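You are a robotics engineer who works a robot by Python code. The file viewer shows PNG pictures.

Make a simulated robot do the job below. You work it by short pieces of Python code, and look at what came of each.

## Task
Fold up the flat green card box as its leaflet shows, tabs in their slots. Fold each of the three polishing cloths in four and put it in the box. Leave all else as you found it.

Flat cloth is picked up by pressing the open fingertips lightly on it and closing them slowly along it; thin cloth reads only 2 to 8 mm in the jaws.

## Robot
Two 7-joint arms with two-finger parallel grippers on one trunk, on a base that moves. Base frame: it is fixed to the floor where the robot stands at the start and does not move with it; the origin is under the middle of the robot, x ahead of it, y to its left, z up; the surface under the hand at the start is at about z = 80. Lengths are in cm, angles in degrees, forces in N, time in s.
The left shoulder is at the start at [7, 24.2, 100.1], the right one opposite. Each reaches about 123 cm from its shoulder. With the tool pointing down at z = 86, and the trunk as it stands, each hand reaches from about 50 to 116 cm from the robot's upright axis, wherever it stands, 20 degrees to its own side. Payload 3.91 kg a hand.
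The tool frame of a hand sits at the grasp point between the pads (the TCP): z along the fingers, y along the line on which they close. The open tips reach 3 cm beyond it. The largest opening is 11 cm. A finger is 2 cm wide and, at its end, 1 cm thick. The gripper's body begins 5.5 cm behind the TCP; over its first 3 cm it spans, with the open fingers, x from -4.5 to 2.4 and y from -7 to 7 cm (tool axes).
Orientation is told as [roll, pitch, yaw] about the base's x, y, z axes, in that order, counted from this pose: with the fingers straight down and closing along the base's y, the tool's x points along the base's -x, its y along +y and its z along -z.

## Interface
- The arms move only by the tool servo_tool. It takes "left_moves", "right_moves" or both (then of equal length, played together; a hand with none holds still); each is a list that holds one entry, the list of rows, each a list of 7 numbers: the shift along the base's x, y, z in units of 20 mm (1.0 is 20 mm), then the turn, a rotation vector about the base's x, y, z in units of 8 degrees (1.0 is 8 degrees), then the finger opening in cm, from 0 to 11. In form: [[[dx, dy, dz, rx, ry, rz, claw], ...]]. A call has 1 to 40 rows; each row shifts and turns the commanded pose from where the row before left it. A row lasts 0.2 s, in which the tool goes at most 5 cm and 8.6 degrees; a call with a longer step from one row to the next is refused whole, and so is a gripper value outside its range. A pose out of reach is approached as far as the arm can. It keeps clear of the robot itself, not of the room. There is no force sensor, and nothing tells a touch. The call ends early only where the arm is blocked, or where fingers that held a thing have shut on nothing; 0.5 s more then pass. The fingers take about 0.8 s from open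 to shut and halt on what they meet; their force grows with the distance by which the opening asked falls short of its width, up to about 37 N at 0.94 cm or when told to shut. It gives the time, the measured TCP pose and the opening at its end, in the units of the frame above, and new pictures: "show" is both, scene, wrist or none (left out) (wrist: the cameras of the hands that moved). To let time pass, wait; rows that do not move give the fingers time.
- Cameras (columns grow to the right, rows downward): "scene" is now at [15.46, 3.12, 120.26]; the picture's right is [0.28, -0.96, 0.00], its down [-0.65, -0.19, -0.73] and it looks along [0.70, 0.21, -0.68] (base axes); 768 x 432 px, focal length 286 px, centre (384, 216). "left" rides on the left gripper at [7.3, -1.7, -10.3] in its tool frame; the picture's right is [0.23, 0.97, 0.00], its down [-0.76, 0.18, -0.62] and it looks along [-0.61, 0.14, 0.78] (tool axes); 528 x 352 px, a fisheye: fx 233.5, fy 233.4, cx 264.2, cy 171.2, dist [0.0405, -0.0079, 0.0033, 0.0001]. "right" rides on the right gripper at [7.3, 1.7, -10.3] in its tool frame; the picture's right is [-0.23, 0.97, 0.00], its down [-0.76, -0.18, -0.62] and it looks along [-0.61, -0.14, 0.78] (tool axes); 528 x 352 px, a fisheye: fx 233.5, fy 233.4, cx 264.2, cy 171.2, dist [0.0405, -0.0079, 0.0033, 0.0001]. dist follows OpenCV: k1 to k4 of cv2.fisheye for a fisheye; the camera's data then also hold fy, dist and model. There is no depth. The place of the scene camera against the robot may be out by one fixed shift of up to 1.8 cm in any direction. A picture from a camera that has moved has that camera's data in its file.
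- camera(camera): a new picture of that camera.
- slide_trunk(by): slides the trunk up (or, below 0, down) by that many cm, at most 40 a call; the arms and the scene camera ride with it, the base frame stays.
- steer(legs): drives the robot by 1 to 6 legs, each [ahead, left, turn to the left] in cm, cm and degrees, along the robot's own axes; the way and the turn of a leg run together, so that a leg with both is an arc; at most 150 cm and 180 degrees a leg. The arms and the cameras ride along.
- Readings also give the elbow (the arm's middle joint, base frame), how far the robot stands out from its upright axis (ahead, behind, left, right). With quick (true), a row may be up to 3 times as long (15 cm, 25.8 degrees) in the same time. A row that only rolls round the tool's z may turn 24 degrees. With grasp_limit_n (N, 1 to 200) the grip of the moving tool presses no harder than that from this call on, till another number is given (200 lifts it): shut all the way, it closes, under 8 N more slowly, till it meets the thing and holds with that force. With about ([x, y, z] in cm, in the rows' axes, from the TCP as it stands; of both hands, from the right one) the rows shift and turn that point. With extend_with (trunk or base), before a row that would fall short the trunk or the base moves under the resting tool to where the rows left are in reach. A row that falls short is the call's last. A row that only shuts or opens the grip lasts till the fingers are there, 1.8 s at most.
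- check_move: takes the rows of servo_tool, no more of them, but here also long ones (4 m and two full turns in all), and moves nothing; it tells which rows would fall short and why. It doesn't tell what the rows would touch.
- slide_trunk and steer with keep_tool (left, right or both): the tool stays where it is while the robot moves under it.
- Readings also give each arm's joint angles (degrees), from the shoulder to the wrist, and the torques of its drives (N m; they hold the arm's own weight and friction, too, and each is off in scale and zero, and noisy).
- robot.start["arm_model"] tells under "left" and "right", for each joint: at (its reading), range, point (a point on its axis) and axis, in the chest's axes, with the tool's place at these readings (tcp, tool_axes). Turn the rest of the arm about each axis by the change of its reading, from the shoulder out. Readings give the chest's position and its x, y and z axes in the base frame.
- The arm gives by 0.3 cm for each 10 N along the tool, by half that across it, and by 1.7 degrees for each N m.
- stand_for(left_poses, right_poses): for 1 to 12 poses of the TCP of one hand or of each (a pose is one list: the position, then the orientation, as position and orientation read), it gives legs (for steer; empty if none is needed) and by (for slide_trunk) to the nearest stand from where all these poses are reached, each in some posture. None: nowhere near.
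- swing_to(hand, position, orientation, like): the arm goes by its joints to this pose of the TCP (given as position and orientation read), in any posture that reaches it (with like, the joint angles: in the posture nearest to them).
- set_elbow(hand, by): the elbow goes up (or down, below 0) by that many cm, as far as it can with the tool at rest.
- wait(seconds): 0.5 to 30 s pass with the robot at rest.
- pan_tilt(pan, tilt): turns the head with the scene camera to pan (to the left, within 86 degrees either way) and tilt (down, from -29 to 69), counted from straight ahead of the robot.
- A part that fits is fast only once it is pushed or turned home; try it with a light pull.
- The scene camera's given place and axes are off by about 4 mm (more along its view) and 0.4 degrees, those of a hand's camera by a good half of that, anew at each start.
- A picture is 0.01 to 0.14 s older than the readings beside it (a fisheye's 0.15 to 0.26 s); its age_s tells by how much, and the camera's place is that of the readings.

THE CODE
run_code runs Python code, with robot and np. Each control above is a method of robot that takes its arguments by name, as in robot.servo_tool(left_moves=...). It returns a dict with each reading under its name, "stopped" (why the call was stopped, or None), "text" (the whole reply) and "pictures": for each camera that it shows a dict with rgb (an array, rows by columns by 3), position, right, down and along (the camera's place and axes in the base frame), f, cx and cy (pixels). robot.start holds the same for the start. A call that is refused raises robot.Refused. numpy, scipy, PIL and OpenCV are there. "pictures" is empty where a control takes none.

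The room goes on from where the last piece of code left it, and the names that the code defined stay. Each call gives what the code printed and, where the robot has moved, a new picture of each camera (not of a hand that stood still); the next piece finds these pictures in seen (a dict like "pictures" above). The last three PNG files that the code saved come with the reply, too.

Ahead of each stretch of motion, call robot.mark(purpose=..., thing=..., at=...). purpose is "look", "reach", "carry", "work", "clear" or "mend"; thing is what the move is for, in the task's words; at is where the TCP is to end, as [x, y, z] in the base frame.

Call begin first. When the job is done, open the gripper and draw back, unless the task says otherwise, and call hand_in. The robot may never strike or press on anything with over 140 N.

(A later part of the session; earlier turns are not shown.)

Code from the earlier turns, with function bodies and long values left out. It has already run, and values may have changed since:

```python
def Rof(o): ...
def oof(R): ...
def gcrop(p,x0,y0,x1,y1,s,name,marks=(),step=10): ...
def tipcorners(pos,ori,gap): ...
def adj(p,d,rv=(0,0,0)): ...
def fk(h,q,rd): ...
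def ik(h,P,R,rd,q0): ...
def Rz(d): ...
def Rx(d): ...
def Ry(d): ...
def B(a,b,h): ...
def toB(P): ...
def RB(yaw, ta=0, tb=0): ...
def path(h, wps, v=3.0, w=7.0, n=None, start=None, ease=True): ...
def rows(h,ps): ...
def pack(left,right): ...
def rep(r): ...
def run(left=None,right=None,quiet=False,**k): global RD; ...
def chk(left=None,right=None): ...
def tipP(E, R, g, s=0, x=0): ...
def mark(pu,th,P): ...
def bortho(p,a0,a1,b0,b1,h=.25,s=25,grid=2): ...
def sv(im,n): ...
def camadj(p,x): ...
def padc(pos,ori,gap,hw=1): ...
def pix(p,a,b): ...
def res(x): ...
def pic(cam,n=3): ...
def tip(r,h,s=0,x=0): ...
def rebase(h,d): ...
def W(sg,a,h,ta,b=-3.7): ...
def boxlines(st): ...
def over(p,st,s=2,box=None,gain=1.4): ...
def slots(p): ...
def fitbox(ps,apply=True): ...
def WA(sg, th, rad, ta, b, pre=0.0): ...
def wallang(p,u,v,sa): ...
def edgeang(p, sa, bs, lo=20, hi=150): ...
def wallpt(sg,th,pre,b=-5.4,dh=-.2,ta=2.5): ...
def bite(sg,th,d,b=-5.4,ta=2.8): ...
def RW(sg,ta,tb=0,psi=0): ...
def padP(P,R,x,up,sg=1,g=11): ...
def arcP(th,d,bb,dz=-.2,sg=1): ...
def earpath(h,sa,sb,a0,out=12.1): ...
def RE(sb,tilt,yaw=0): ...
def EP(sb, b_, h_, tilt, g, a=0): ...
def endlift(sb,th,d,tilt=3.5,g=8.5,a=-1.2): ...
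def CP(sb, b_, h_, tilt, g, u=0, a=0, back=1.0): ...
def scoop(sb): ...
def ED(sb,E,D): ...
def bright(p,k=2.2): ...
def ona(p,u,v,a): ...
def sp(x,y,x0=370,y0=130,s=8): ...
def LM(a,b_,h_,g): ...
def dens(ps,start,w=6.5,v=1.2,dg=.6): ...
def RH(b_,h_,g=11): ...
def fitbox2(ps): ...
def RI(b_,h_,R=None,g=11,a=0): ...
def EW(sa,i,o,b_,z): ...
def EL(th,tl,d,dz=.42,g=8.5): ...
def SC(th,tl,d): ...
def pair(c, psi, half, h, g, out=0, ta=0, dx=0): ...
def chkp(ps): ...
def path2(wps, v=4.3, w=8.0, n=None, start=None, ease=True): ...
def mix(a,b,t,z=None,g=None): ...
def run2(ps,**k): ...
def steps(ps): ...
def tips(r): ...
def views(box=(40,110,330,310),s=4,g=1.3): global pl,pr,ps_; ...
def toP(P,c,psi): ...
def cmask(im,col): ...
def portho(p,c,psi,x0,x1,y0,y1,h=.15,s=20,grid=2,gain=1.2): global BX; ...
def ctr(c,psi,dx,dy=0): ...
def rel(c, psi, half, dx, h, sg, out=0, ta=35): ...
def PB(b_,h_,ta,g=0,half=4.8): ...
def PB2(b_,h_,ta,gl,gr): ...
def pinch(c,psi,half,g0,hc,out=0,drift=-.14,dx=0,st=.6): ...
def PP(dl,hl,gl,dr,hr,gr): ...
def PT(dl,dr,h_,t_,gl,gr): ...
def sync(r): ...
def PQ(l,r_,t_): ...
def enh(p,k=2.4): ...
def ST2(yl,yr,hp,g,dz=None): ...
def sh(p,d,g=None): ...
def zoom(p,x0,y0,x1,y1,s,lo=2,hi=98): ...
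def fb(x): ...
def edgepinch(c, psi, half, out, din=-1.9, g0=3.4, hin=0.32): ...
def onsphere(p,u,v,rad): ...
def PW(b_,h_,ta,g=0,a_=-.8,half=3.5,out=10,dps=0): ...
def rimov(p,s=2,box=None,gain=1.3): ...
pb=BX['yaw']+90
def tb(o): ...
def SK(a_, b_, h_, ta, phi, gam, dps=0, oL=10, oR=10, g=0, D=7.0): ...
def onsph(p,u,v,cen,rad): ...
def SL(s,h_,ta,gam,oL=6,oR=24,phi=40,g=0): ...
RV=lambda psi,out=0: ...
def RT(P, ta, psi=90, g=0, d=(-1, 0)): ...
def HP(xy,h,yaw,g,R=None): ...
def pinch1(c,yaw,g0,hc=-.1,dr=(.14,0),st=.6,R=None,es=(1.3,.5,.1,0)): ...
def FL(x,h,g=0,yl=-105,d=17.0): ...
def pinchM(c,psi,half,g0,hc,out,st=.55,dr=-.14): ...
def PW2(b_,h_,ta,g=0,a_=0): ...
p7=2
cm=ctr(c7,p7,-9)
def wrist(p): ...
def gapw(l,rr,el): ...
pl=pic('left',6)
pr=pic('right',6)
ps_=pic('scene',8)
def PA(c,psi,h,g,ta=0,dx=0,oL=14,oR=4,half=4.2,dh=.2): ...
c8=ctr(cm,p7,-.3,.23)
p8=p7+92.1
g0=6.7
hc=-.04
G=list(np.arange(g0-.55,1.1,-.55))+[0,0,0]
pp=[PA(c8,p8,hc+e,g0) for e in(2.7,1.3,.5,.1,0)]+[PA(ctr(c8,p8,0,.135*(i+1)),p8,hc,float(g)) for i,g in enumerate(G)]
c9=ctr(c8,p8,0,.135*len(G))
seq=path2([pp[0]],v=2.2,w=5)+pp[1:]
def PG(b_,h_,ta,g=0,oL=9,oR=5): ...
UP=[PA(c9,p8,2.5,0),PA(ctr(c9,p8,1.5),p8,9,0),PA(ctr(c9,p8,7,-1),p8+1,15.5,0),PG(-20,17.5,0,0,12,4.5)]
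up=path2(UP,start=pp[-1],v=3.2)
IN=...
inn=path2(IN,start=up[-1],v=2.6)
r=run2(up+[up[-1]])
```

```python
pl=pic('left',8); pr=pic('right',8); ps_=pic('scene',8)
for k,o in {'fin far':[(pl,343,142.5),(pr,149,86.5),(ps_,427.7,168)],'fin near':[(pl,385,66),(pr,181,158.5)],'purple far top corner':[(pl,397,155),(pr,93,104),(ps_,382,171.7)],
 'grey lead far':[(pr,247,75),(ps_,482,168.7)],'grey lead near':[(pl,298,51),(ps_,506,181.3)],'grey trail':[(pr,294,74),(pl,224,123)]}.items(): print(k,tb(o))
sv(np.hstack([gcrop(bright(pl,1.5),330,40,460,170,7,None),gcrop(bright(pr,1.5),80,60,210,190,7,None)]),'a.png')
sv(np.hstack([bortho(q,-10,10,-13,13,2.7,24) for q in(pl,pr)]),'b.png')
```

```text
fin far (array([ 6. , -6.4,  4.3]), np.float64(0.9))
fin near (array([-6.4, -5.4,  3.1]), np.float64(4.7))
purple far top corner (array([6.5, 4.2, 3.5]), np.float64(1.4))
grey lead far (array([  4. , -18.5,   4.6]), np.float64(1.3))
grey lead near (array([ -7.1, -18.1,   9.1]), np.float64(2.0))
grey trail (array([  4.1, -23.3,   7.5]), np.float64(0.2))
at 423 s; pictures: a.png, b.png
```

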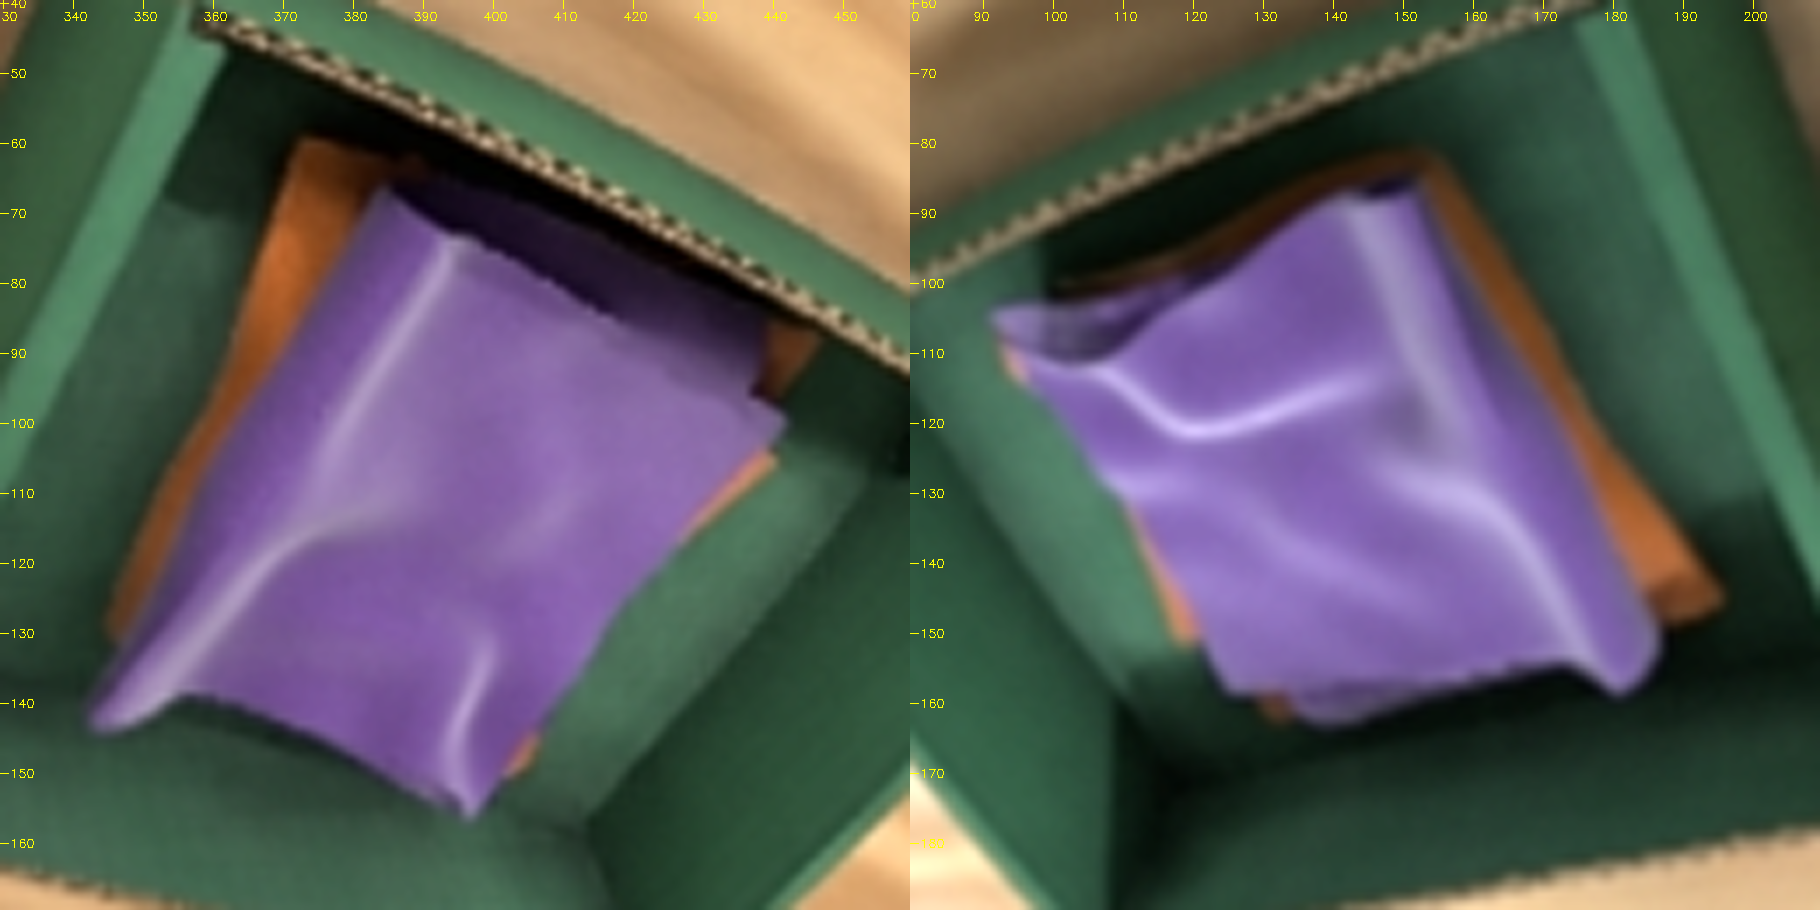

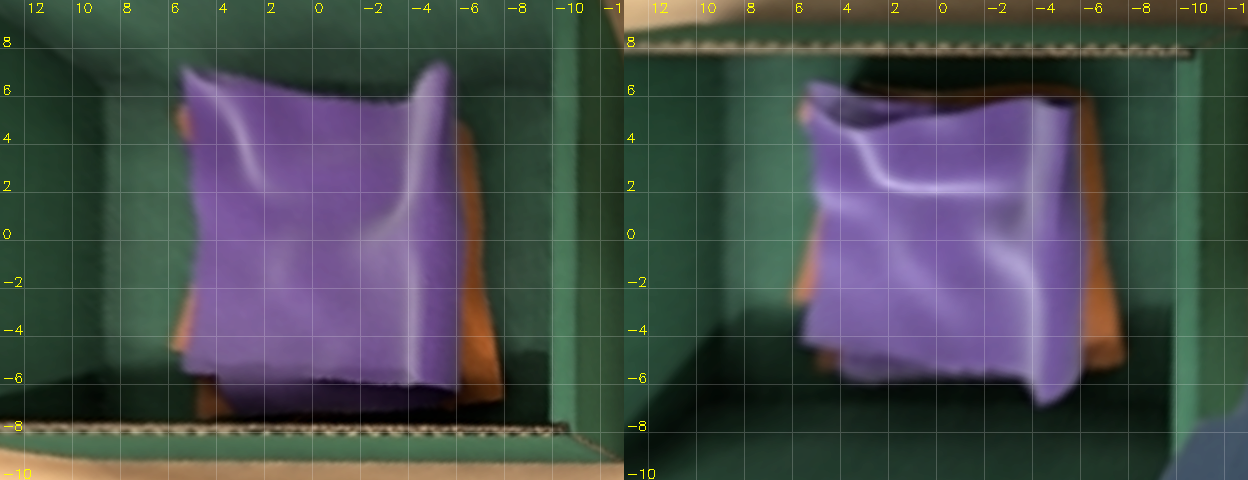

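```python
IN=[PG(-14,16.2,0,0,10,5),PG(-10,13.1,-1),PG(-6.5,11.7,-4),PG(-3,10.3,-9),PG(.5,8.1,-14),PG(3.8,5.7,-18),PG(5.9,4.1,-20),PG(6.3,3.5,-20)]
inn=path2(IN,v=2.5); inn.append(inn[-1]); r_=chkp(inn)
q=inn[-1]
for i in(0,1): print([np.round(toB(q[i][0]+q[i][1]@np.array([x,y,-5.5])),1).tolist() for x in(-4.5,2.4) for y in(-7,7)])
mark('carry','grey polishing cloth',q[0][0])
r=run2(inn); tips(r); print(r['right_elbow'],r['left_elbow'])
views((320,100,520,250),6)
sv(np.hstack([bortho(q,-10,10,-13,13,3.5,24) for q in(pl,pr)]),'c.png')
```

```text
every row is in reach
[[-1.1, 2.8, 14.4], [-1.1, 16.0, 9.7], [-7.9, 2.5, 13.4], [-7.9, 15.6, 8.6]]
[[0.5, 15.9, 9.4], [0.5, 2.8, 14.2], [7.3, 15.7, 8.9], [7.3, 2.5, 13.7]]
left at [57.21 18.11 86.26] box [-4.65  7.24  6.21] ori [-20.1, -8.4, 8.9] gap 0.33 err [ 0.03 -0.07 -0.07] [ 0.1  0.1 -0.3] 
   tq [40.99, -3.78, 16.71, 1.83, -0.31, 0.17, -0.45] q [95.4, 41.6, -89.8, 127.9, 84.8, -71.3, 95.3]
right at [66.38 19.08 86.27] box [4.57 7.23 6.22] ori [20.0, -4.9, -175.7] gap 1.1 err [ 0.12 -0.07 -0.09] [ 0.1  0.2 -0.1] 
   tq [42.58, 1.79, 22.22, -6.84, -0.59, 0.33, -0.07] q [114.0, 16.3, -113.2, 101.0, 108.6, -91.2, -108.1]
t 427.1 stopped None
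left [[57.76, 17.31, 3.37], [57.79, 17.0, 3.48]]
right [[66.27, 17.52, 3.6], [66.16, 18.55, 3.22]]
[51.9, -20.0, 119.9] [45.6, 73.6, 103.8]
at 427 s; pictures: scene, right, left, a.png, b.png, c.png
```

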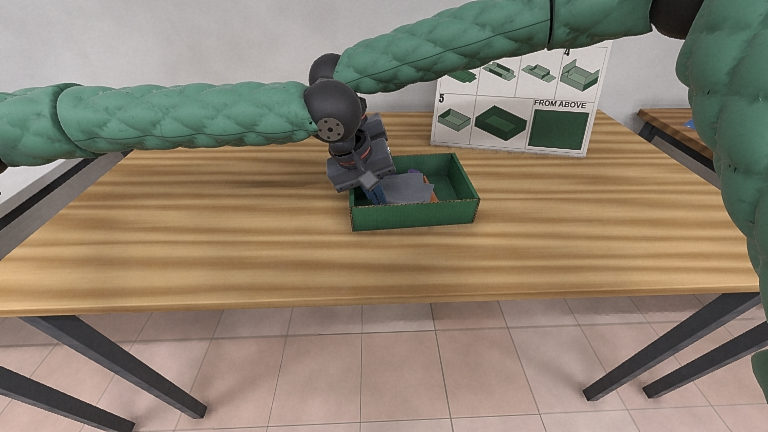

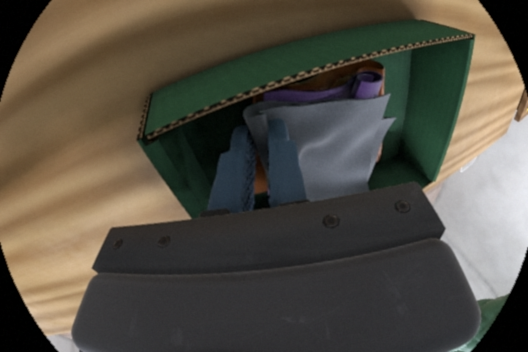

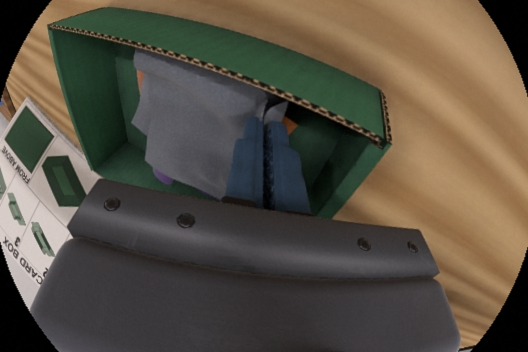

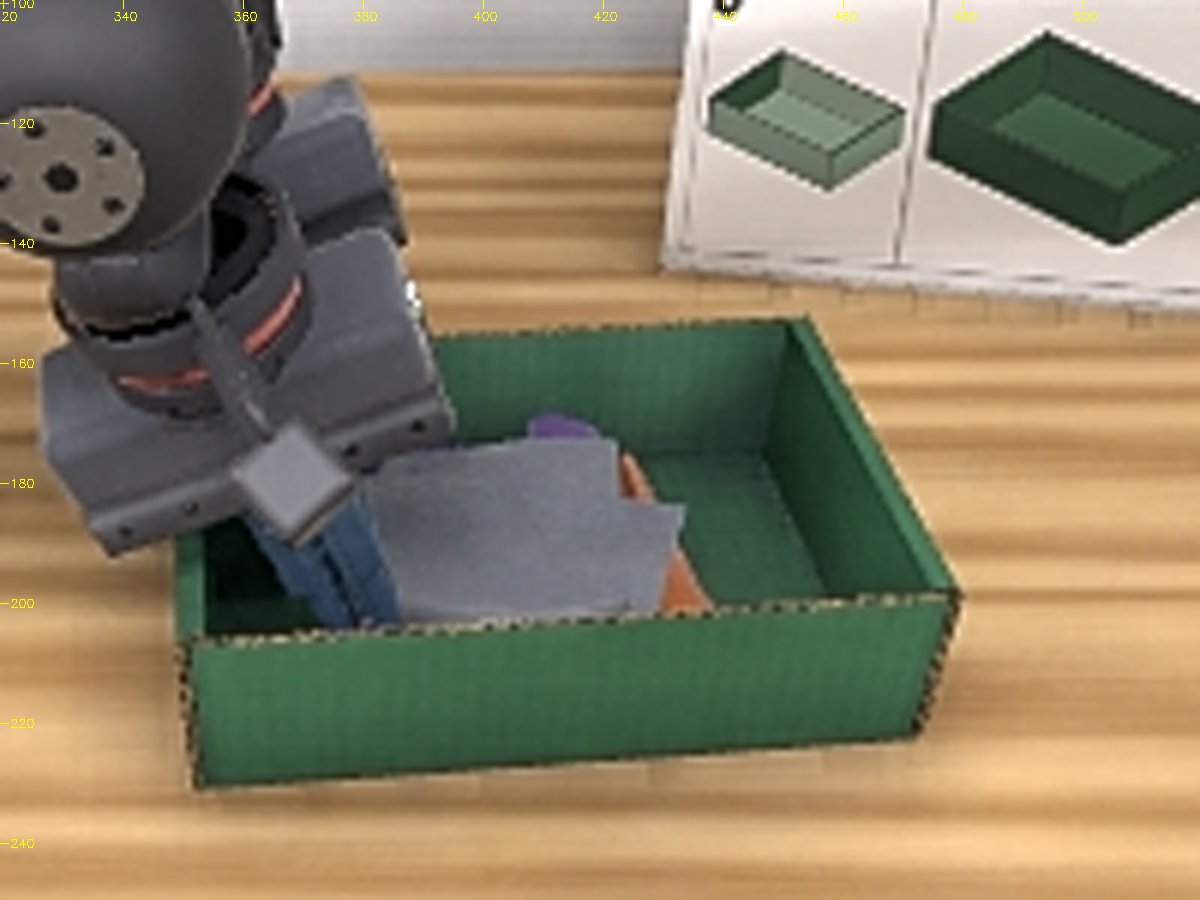

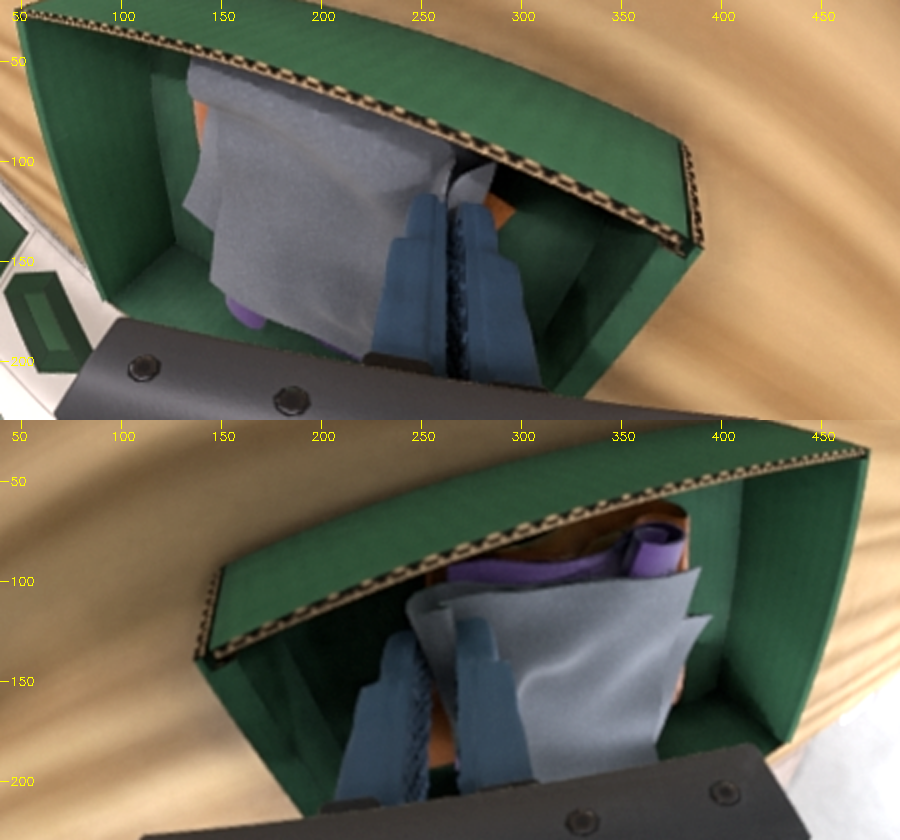

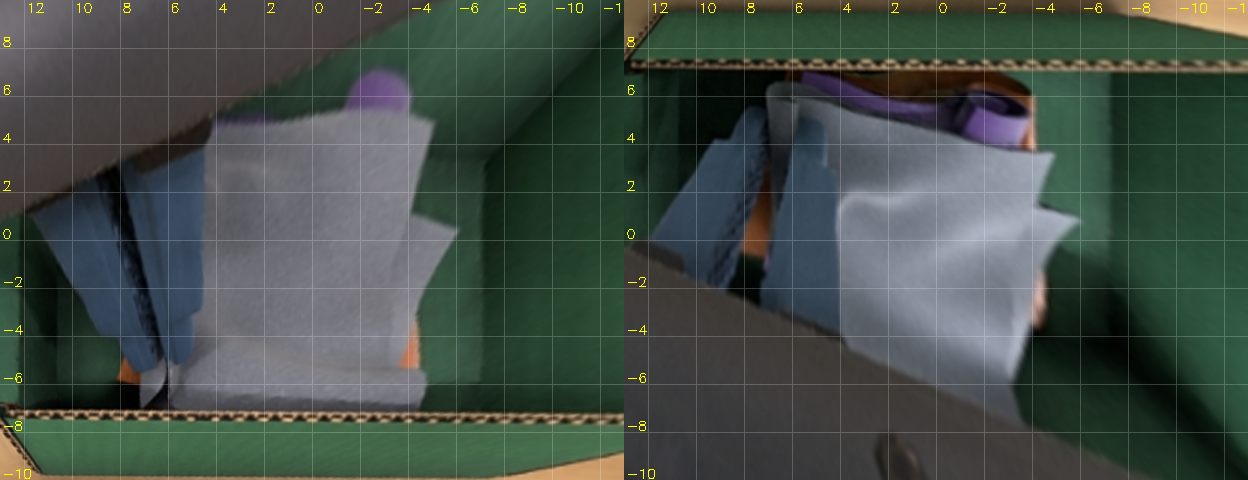

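```python
UPg=[PG(4.6,5.6,-17),PG(.5,8.4,-12),PG(-3.5,10.8,-6),PG(-6,13,0),PG(-3,16.5,0)]
ps=path2(UPg,v=2.5); ps.append(ps[-1]); r_=chkp(ps)
mark('mend','purple polishing cloth',ps[-1][0][0])
r=run2(ps); print(r['right_elbow'],r['left_elbow'])
views((340,90,520,240),6)
sv(np.hstack([bortho(q,-10,10,-13,13,2.7,24) for q in(pl,pr)]),'c.png')
```

```text
every row is in reach
left at [58.29  7.88 99.41] box [-4.66 -3.04 19.36] ori [0.2, -8.9, 5.7] gap 0.33 err [ 0.01 -0.04 -0.1 ] [ 0.2  0.1 -0.4] 
   tq [45.2, -1.65, 17.72, -3.84, -0.21, -0.44, -0.39] q [108.4, 22.4, -88.0, 113.0, 99.8, -92.7, 96.5]
right at [67.43  8.8  99.48] box [ 4.53 -3.1  19.43] ori [0.1, -5.1, -173.8] gap 1.07 err [ 0.08 -0.09 -0.06] [-0.1  0.1  0.1] 
   tq [40.52, -3.37, 20.52, -6.54, -0.36, 0.63, 0.11] q [118.1, 33.9, -104.8, 104.1, 116.7, -88.5, -119.9]
t 430.5 stopped None
[44.8, -35.3, 121.2] [51.7, 57.6, 116.3]
at 431 s; pictures: scene, right, left, a.png, b.png, c.png
```

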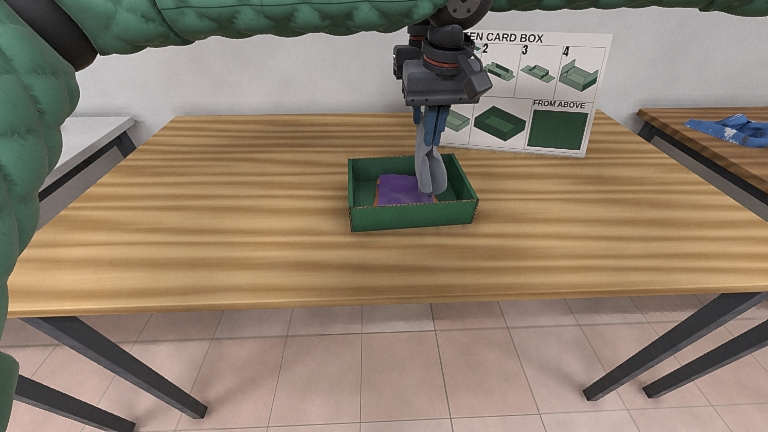

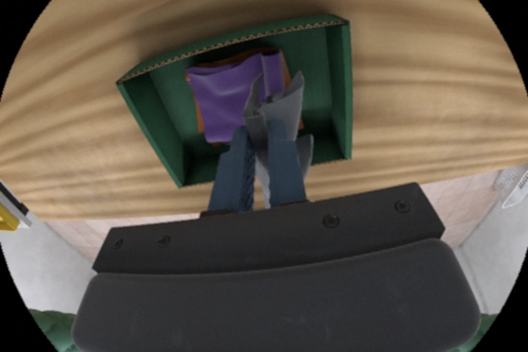

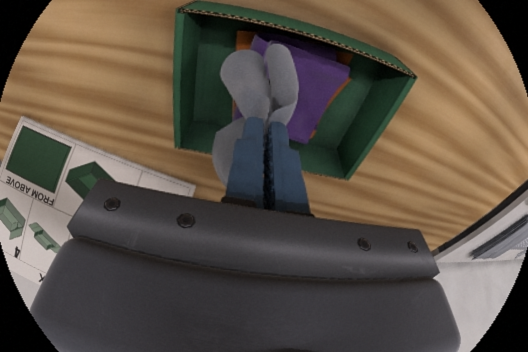

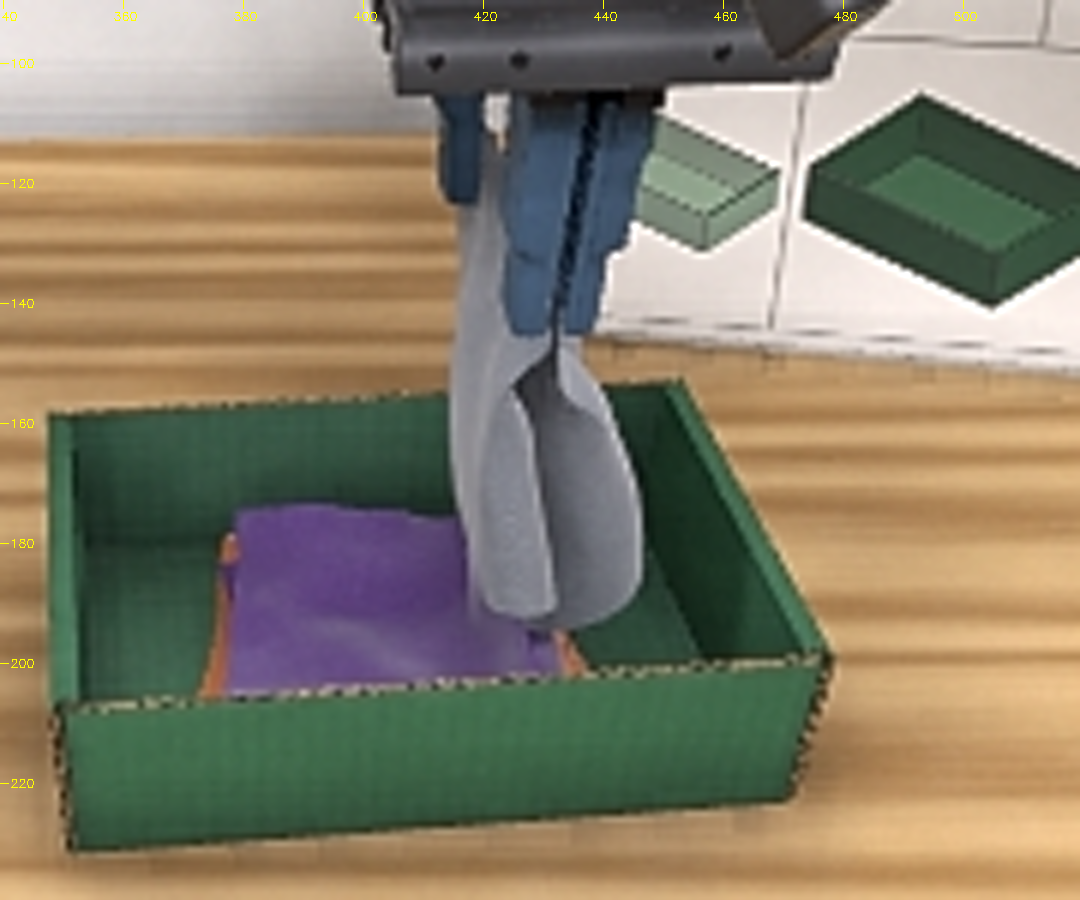

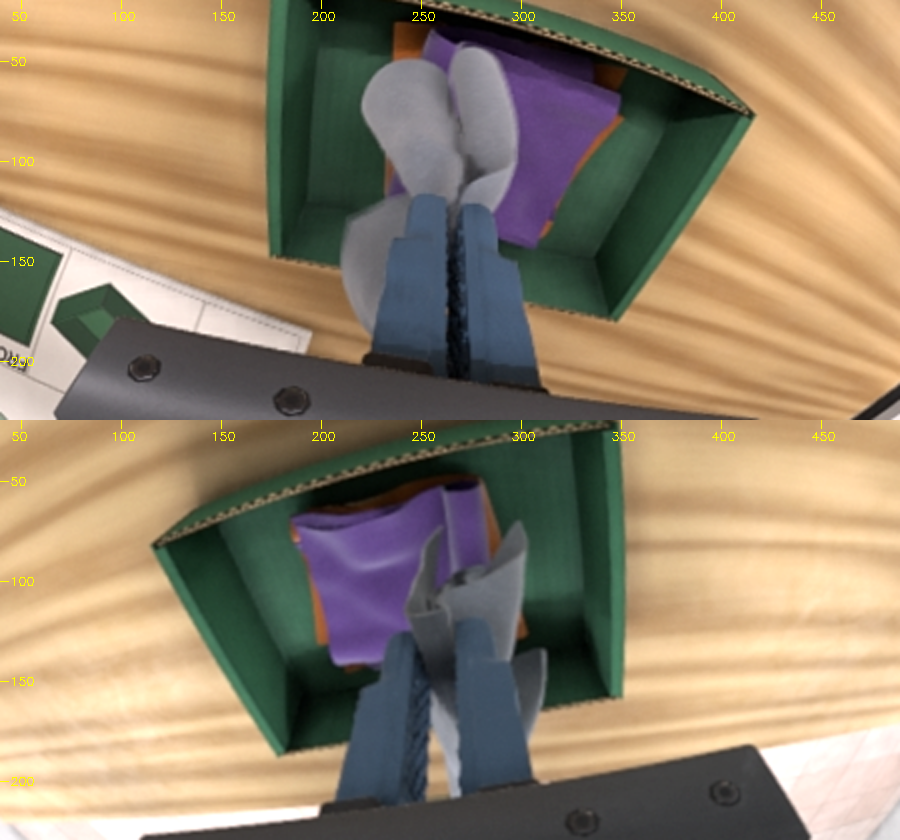

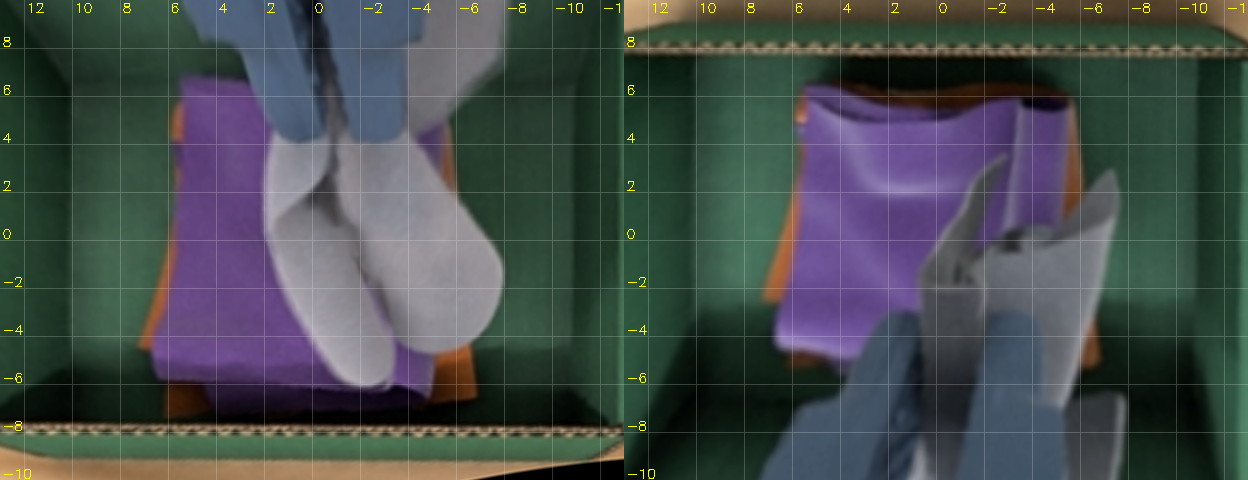

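```python
pl=pic('left',10); pr=pic('right',10); ps_=pic('scene',10)
def zc(p,x0,y0,x1,y1,s,gain=1.6): return gcrop(bright(p,gain),x0,y0,x1,y1,s,None)
sv(np.hstack([zc(pr,225,40,325,190,7),zc(pl,205,25,305,175,7)]),'a.png'); sv(zc(ps_,400,100,460,205,9,1.4),'b.png')
```

```text
at 431 s; pictures: a.png, b.png
```

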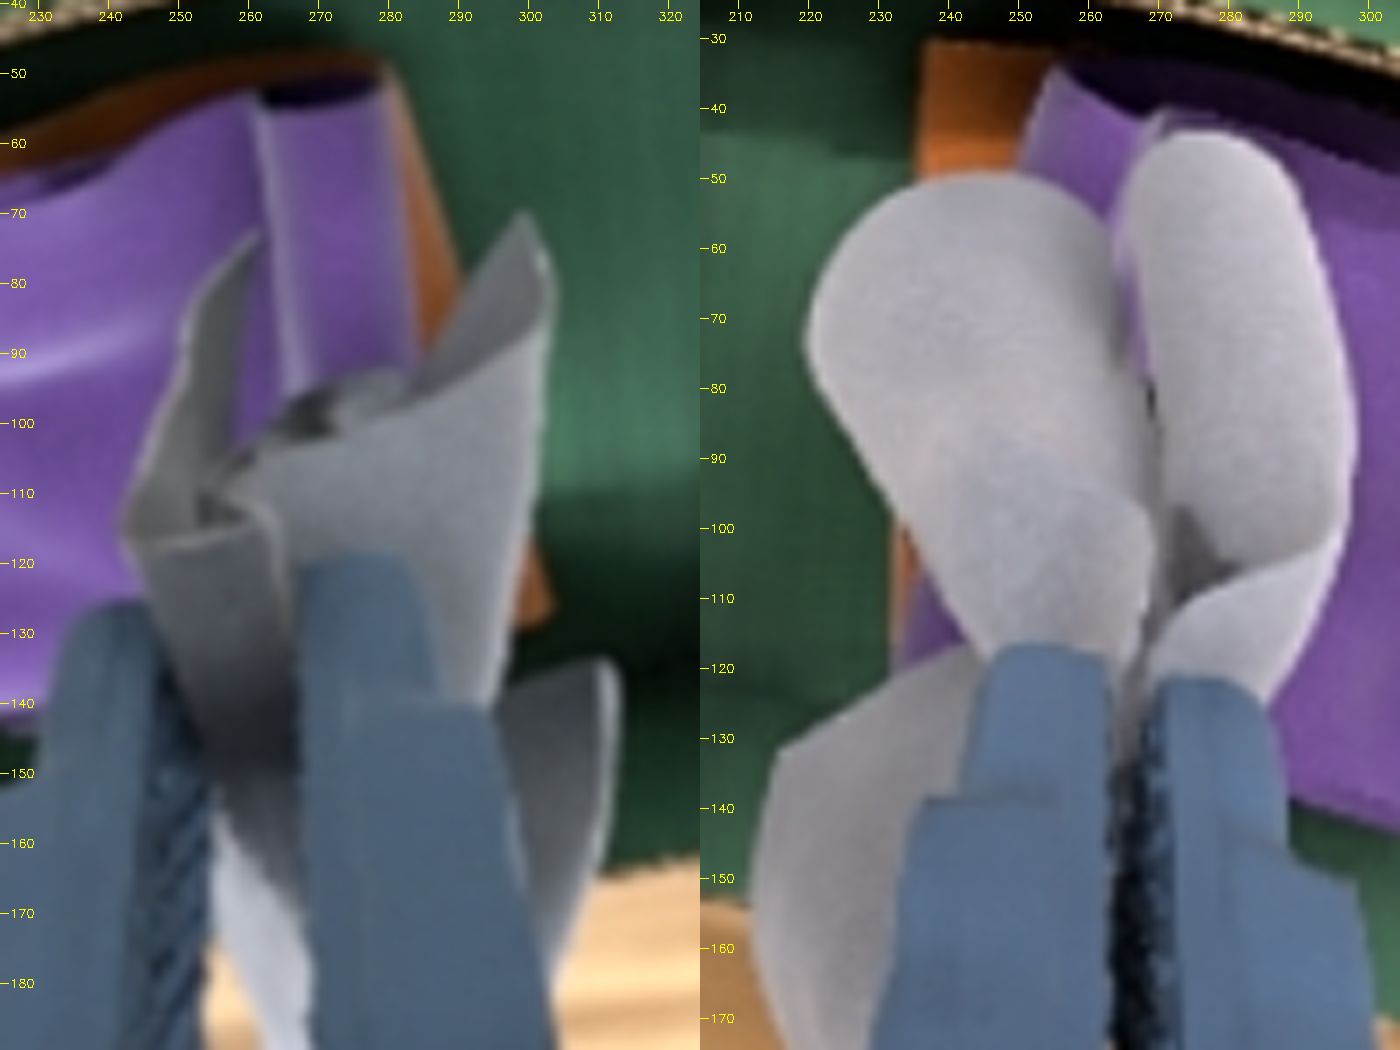

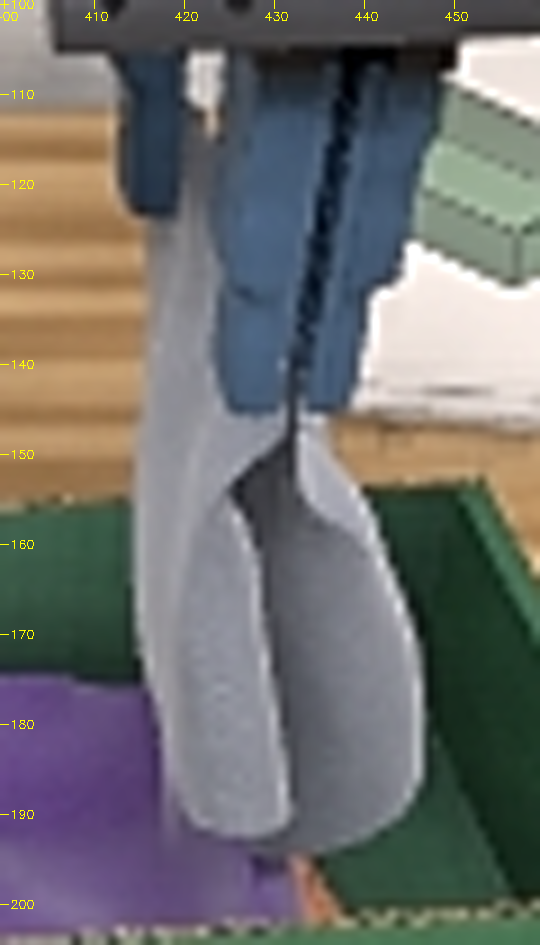

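```python
IN=[PG(-2.7,14.3,0),PG(-1.6,12,-3),PG(1,9.3,-8),PG(4,6.3,-13),PG(6.2,4.1,-15),PG(6.9,2.9,-15)]
inn=path2(IN,v=2.2); inn.append(inn[-1]); r_=chkp(inn)
mark('carry','grey polishing cloth',inn[-1][0][0])
r=run2(inn); tips(r); print(r['right_elbow'],r['left_elbow'])
views((320,100,520,250),6)
sv(np.hstack([bortho(q,-10,10,-13,13,3.3,24) for q in(pl,pr)]),'c.png')
```

```text
every row is in reach
left at [57.16 18.51 85.74] box [-4.65  7.65  5.69] ori [-15.1, -8.7, 8.2] gap 0.33 err [ 0.02 -0.02 -0.07] [ 0.1  0.  -0.2] 
   tq [40.72, -3.55, 16.62, 0.45, -0.46, -0.01, -0.42] q [95.9, 40.3, -90.6, 127.4, 84.8, -75.6, 95.3]
right at [66.27 19.44 85.73] box [4.5  7.6  5.68] ori [15.1, -4.8, -175.2] gap 1.1 err [ 0.05 -0.06 -0.11] [-0. -0.  0.] 
   tq [42.78, -0.58, 21.0, -5.58, -0.25, 0.31, 0.33] q [112.6, 18.0, -111.8, 101.9, 108.2, -87.9, -108.4]
t 434.7 stopped None
left [[57.69, 17.96, 2.78], [57.72, 17.64, 2.87]]
right [[66.15, 18.11, 2.94], [66.04, 19.17, 2.65]]
[52.0, -21.5, 118.8] [46.3, 72.5, 104.3]
at 435 s; pictures: scene, right, left, a.png, b.png, c.png
```

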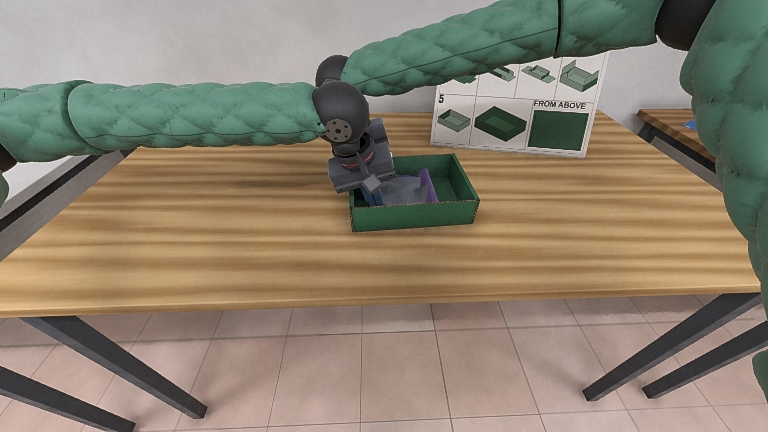

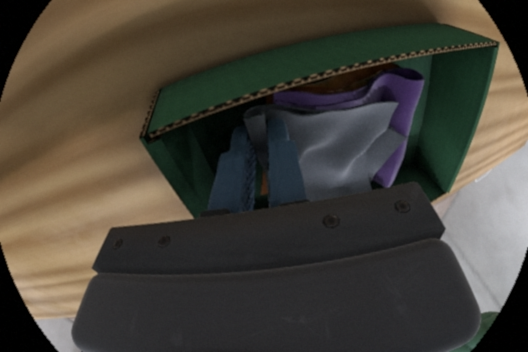

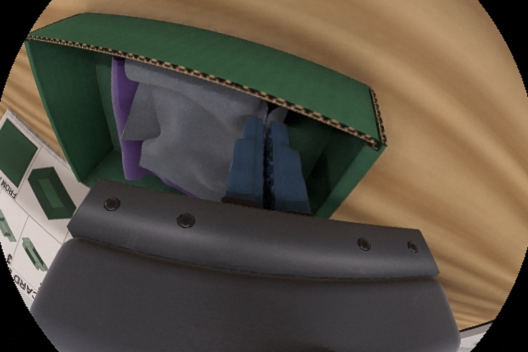

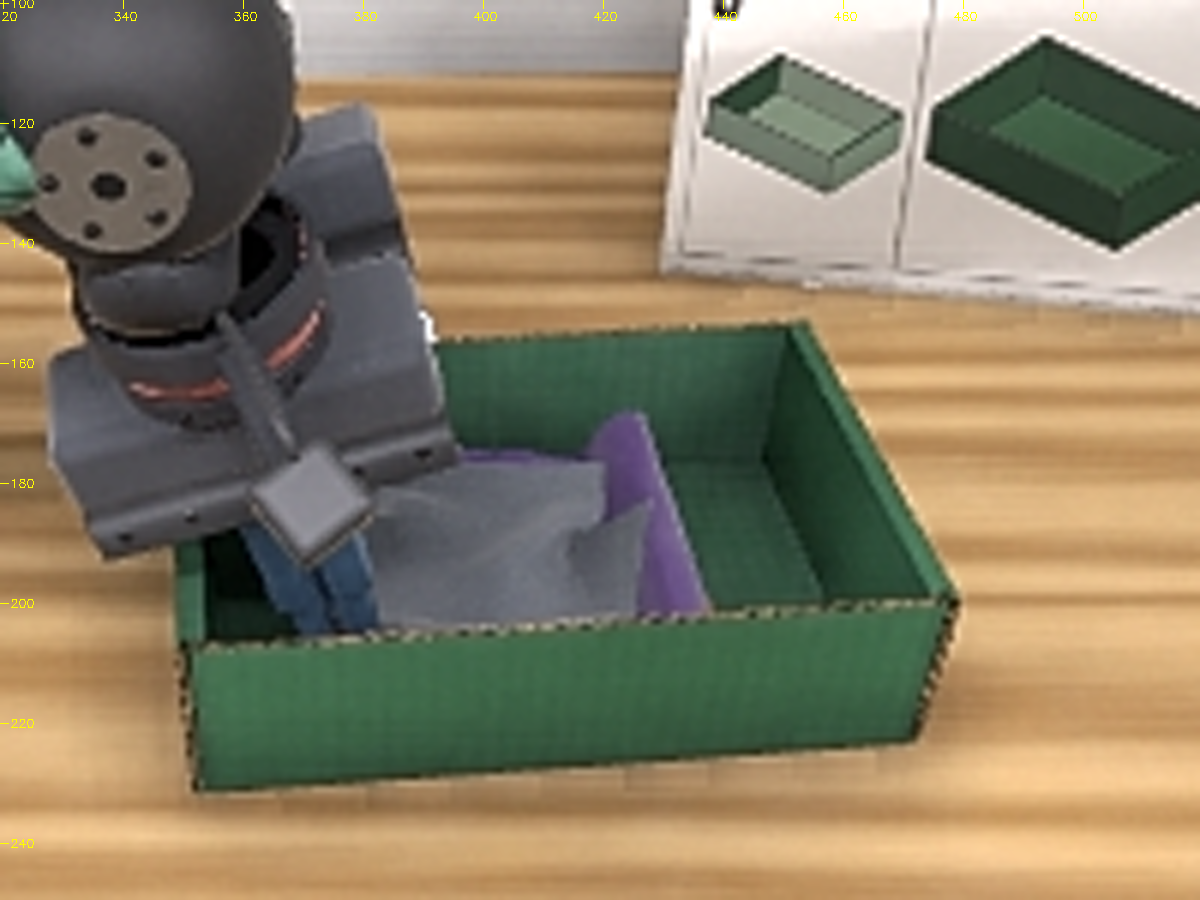

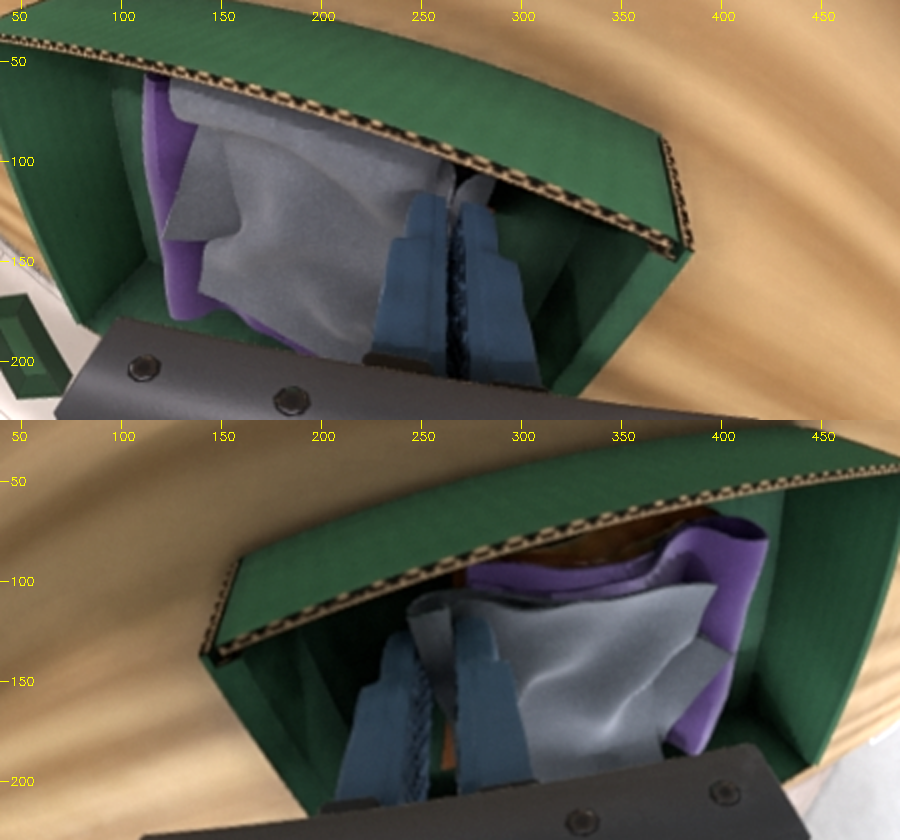

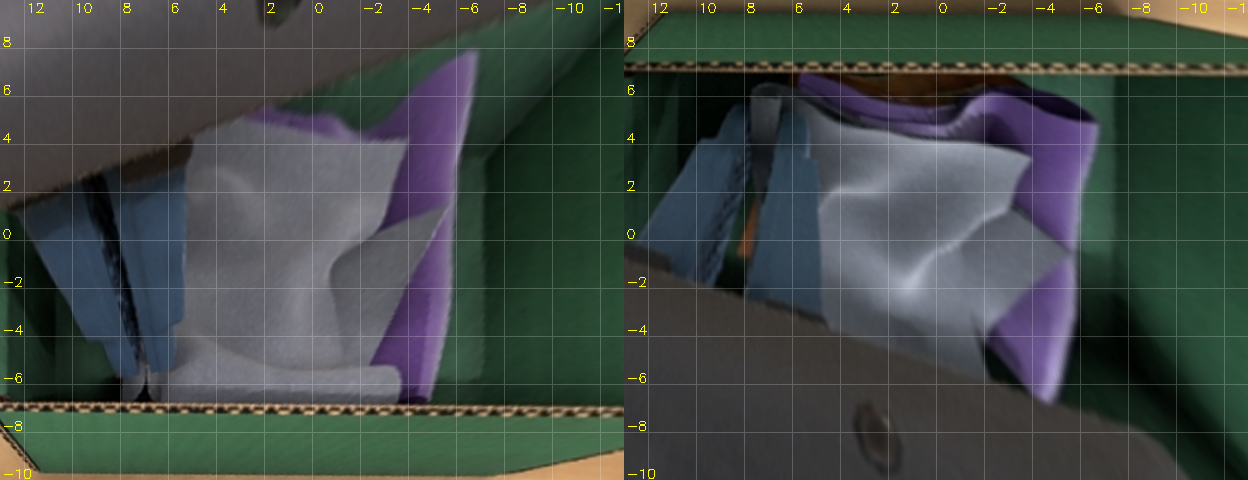

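```python
pl=pic('left',10); pr=pic('right',10); ps_=pic('scene',12)
sv(np.hstack([zc(pl,100,45,260,200,5,2.0),zc(pr,280,55,440,210,5,2.0)]),'a.png'); sv(zc(ps_,370,160,450,210,14,1.6),'b.png')
for k,o in {'T':[(pl,138.5,164),(pr,396,101.5),(ps_,420,176.5)],'I1':[(pl,121,139),(pr,404.5,136),(ps_,427.5,182.5)],'hump':[(pl,159,120),(pr,366,152),(ps_,414,190)]}.items(): print(k,tb(o))
```

```text
T (array([ 3.7, -3.7,  3.5]), np.float64(2.2))
I1 (array([ 0.5, -4.7,  4.1]), np.float64(1.8))
hump (array([-1.1, -1.6,  2.8]), np.float64(7.7))
at 435 s; pictures: a.png, b.png
```

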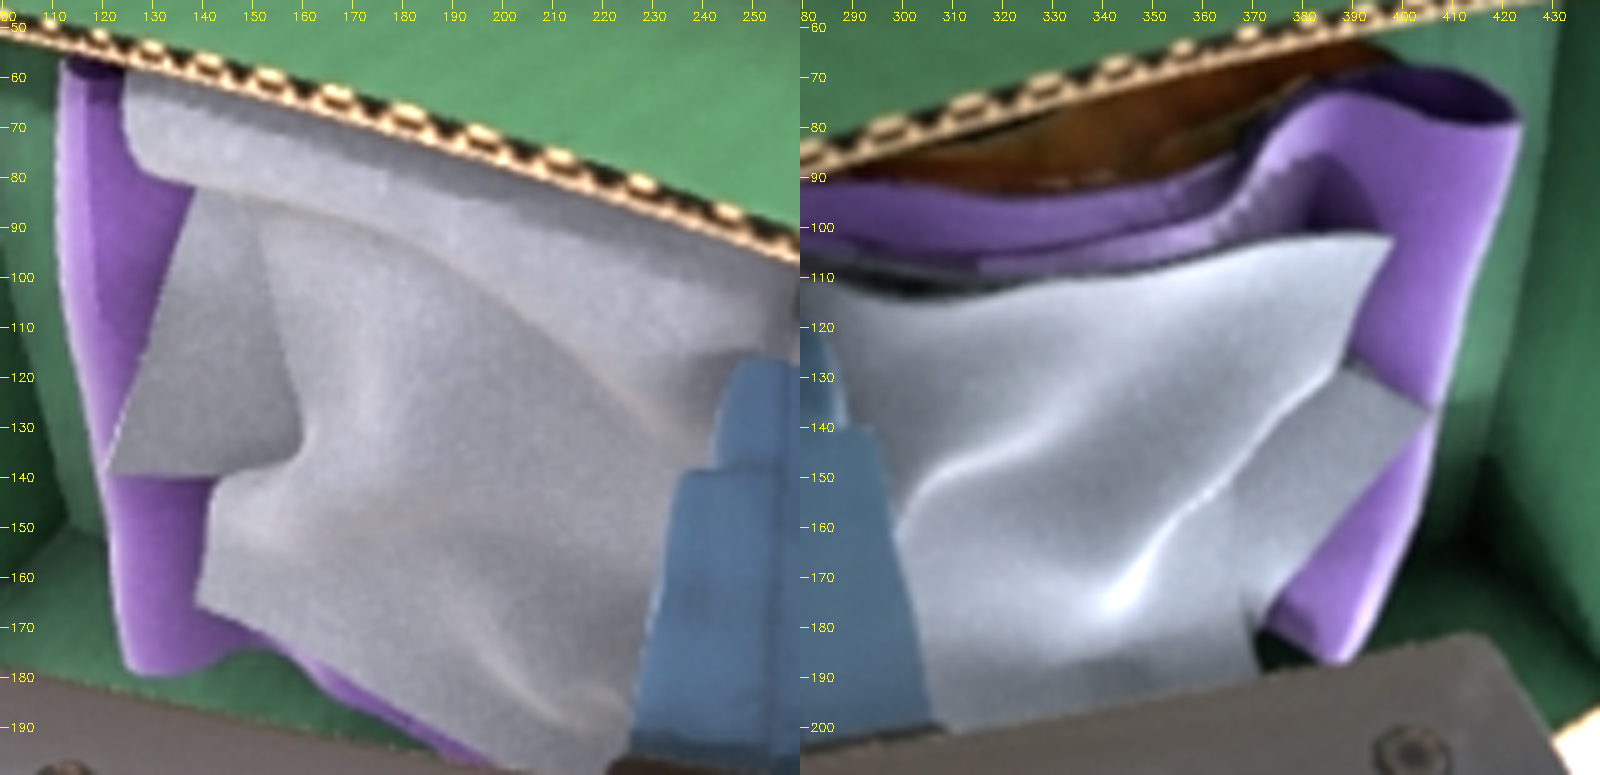

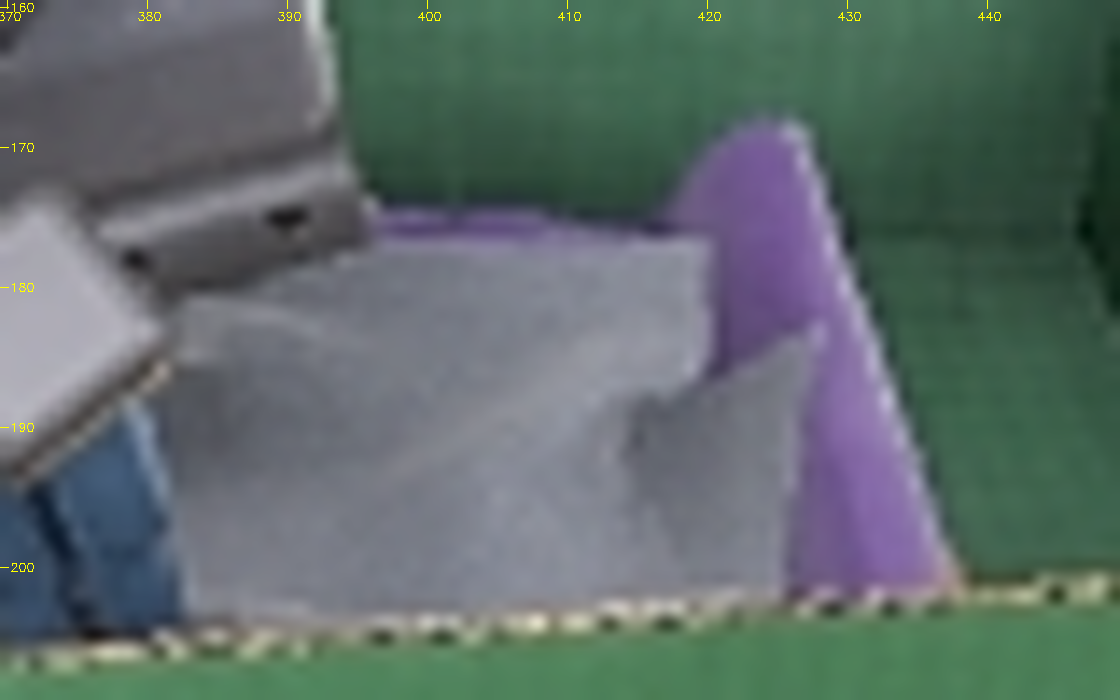

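```python
def PGg(b_,h_,ta,gl,gr): 
    return [PG(b_,h_,ta,gl)[0],PG(b_,h_,ta,gr)[1]]
rl=[PGg(6.95,3.05,-15,1.4,1.7),PGg(7.05,3.4,-14,1.6,2.0),PGg(7.5,4.6,-12,1.7,2.1),PGg(8.2,5.9,-10,1.7,2.1),PGg(8.8,7.5,-8,1.8,2.2)]
up=path2([pair(B(0,0,0)[:2],pb,5.5,12,3.5,6,-3,7.5),pair(B(0,0,0)[:2],pb,6.5,17,6,4,0,4)],start=rl[-1],v=3); seq=rl+up; seq.append(seq[-1]); r_=chkp(seq)
mark('clear','grey polishing cloth',seq[-1][0][0])
r=run2(seq); print(r['right_elbow'],r['left_elbow'])
views((330,130,500,245),7)
pl=pic('left',8); pr=pic('right',8)
sv(np.hstack([bortho(q,-10,10,-13,13,3.3,28) for q in(pl,pr)]),'c.png')
```

```text
every row is in reach
left at [ 55.5   14.68 100.  ] box [-6.71  4.02 19.95] ori [0.2, -3.9, 5.8] gap 5.97 err [-0.    0.02 -0.04] [ 0.2  0.1 -0.3] 
   tq [42.45, -3.62, 17.1, -3.23, -0.57, -0.24, -0.37] q [108.8, 30.0, -87.2, 118.5, 105.7, -93.4, 94.9]
right at [68.93 16.13 99.97] box [ 6.8   4.03 19.92] ori [0.2, -4.1, -174.3] gap 5.97 err [ 0.08  0.04 -0.07] [-0.2  0.1 -0.4] 
   tq [42.5, -0.74, 23.05, -4.89, -0.39, 0.61, -0.22] q [116.6, 26.6, -103.0, 99.1, 116.4, -87.9, -116.9]
t 438.1 stopped None
[48.0, -29.1, 121.7] [49.0, 64.2, 115.9]
at 438 s; pictures: scene, right, left, a.png, b.png, c.png
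```

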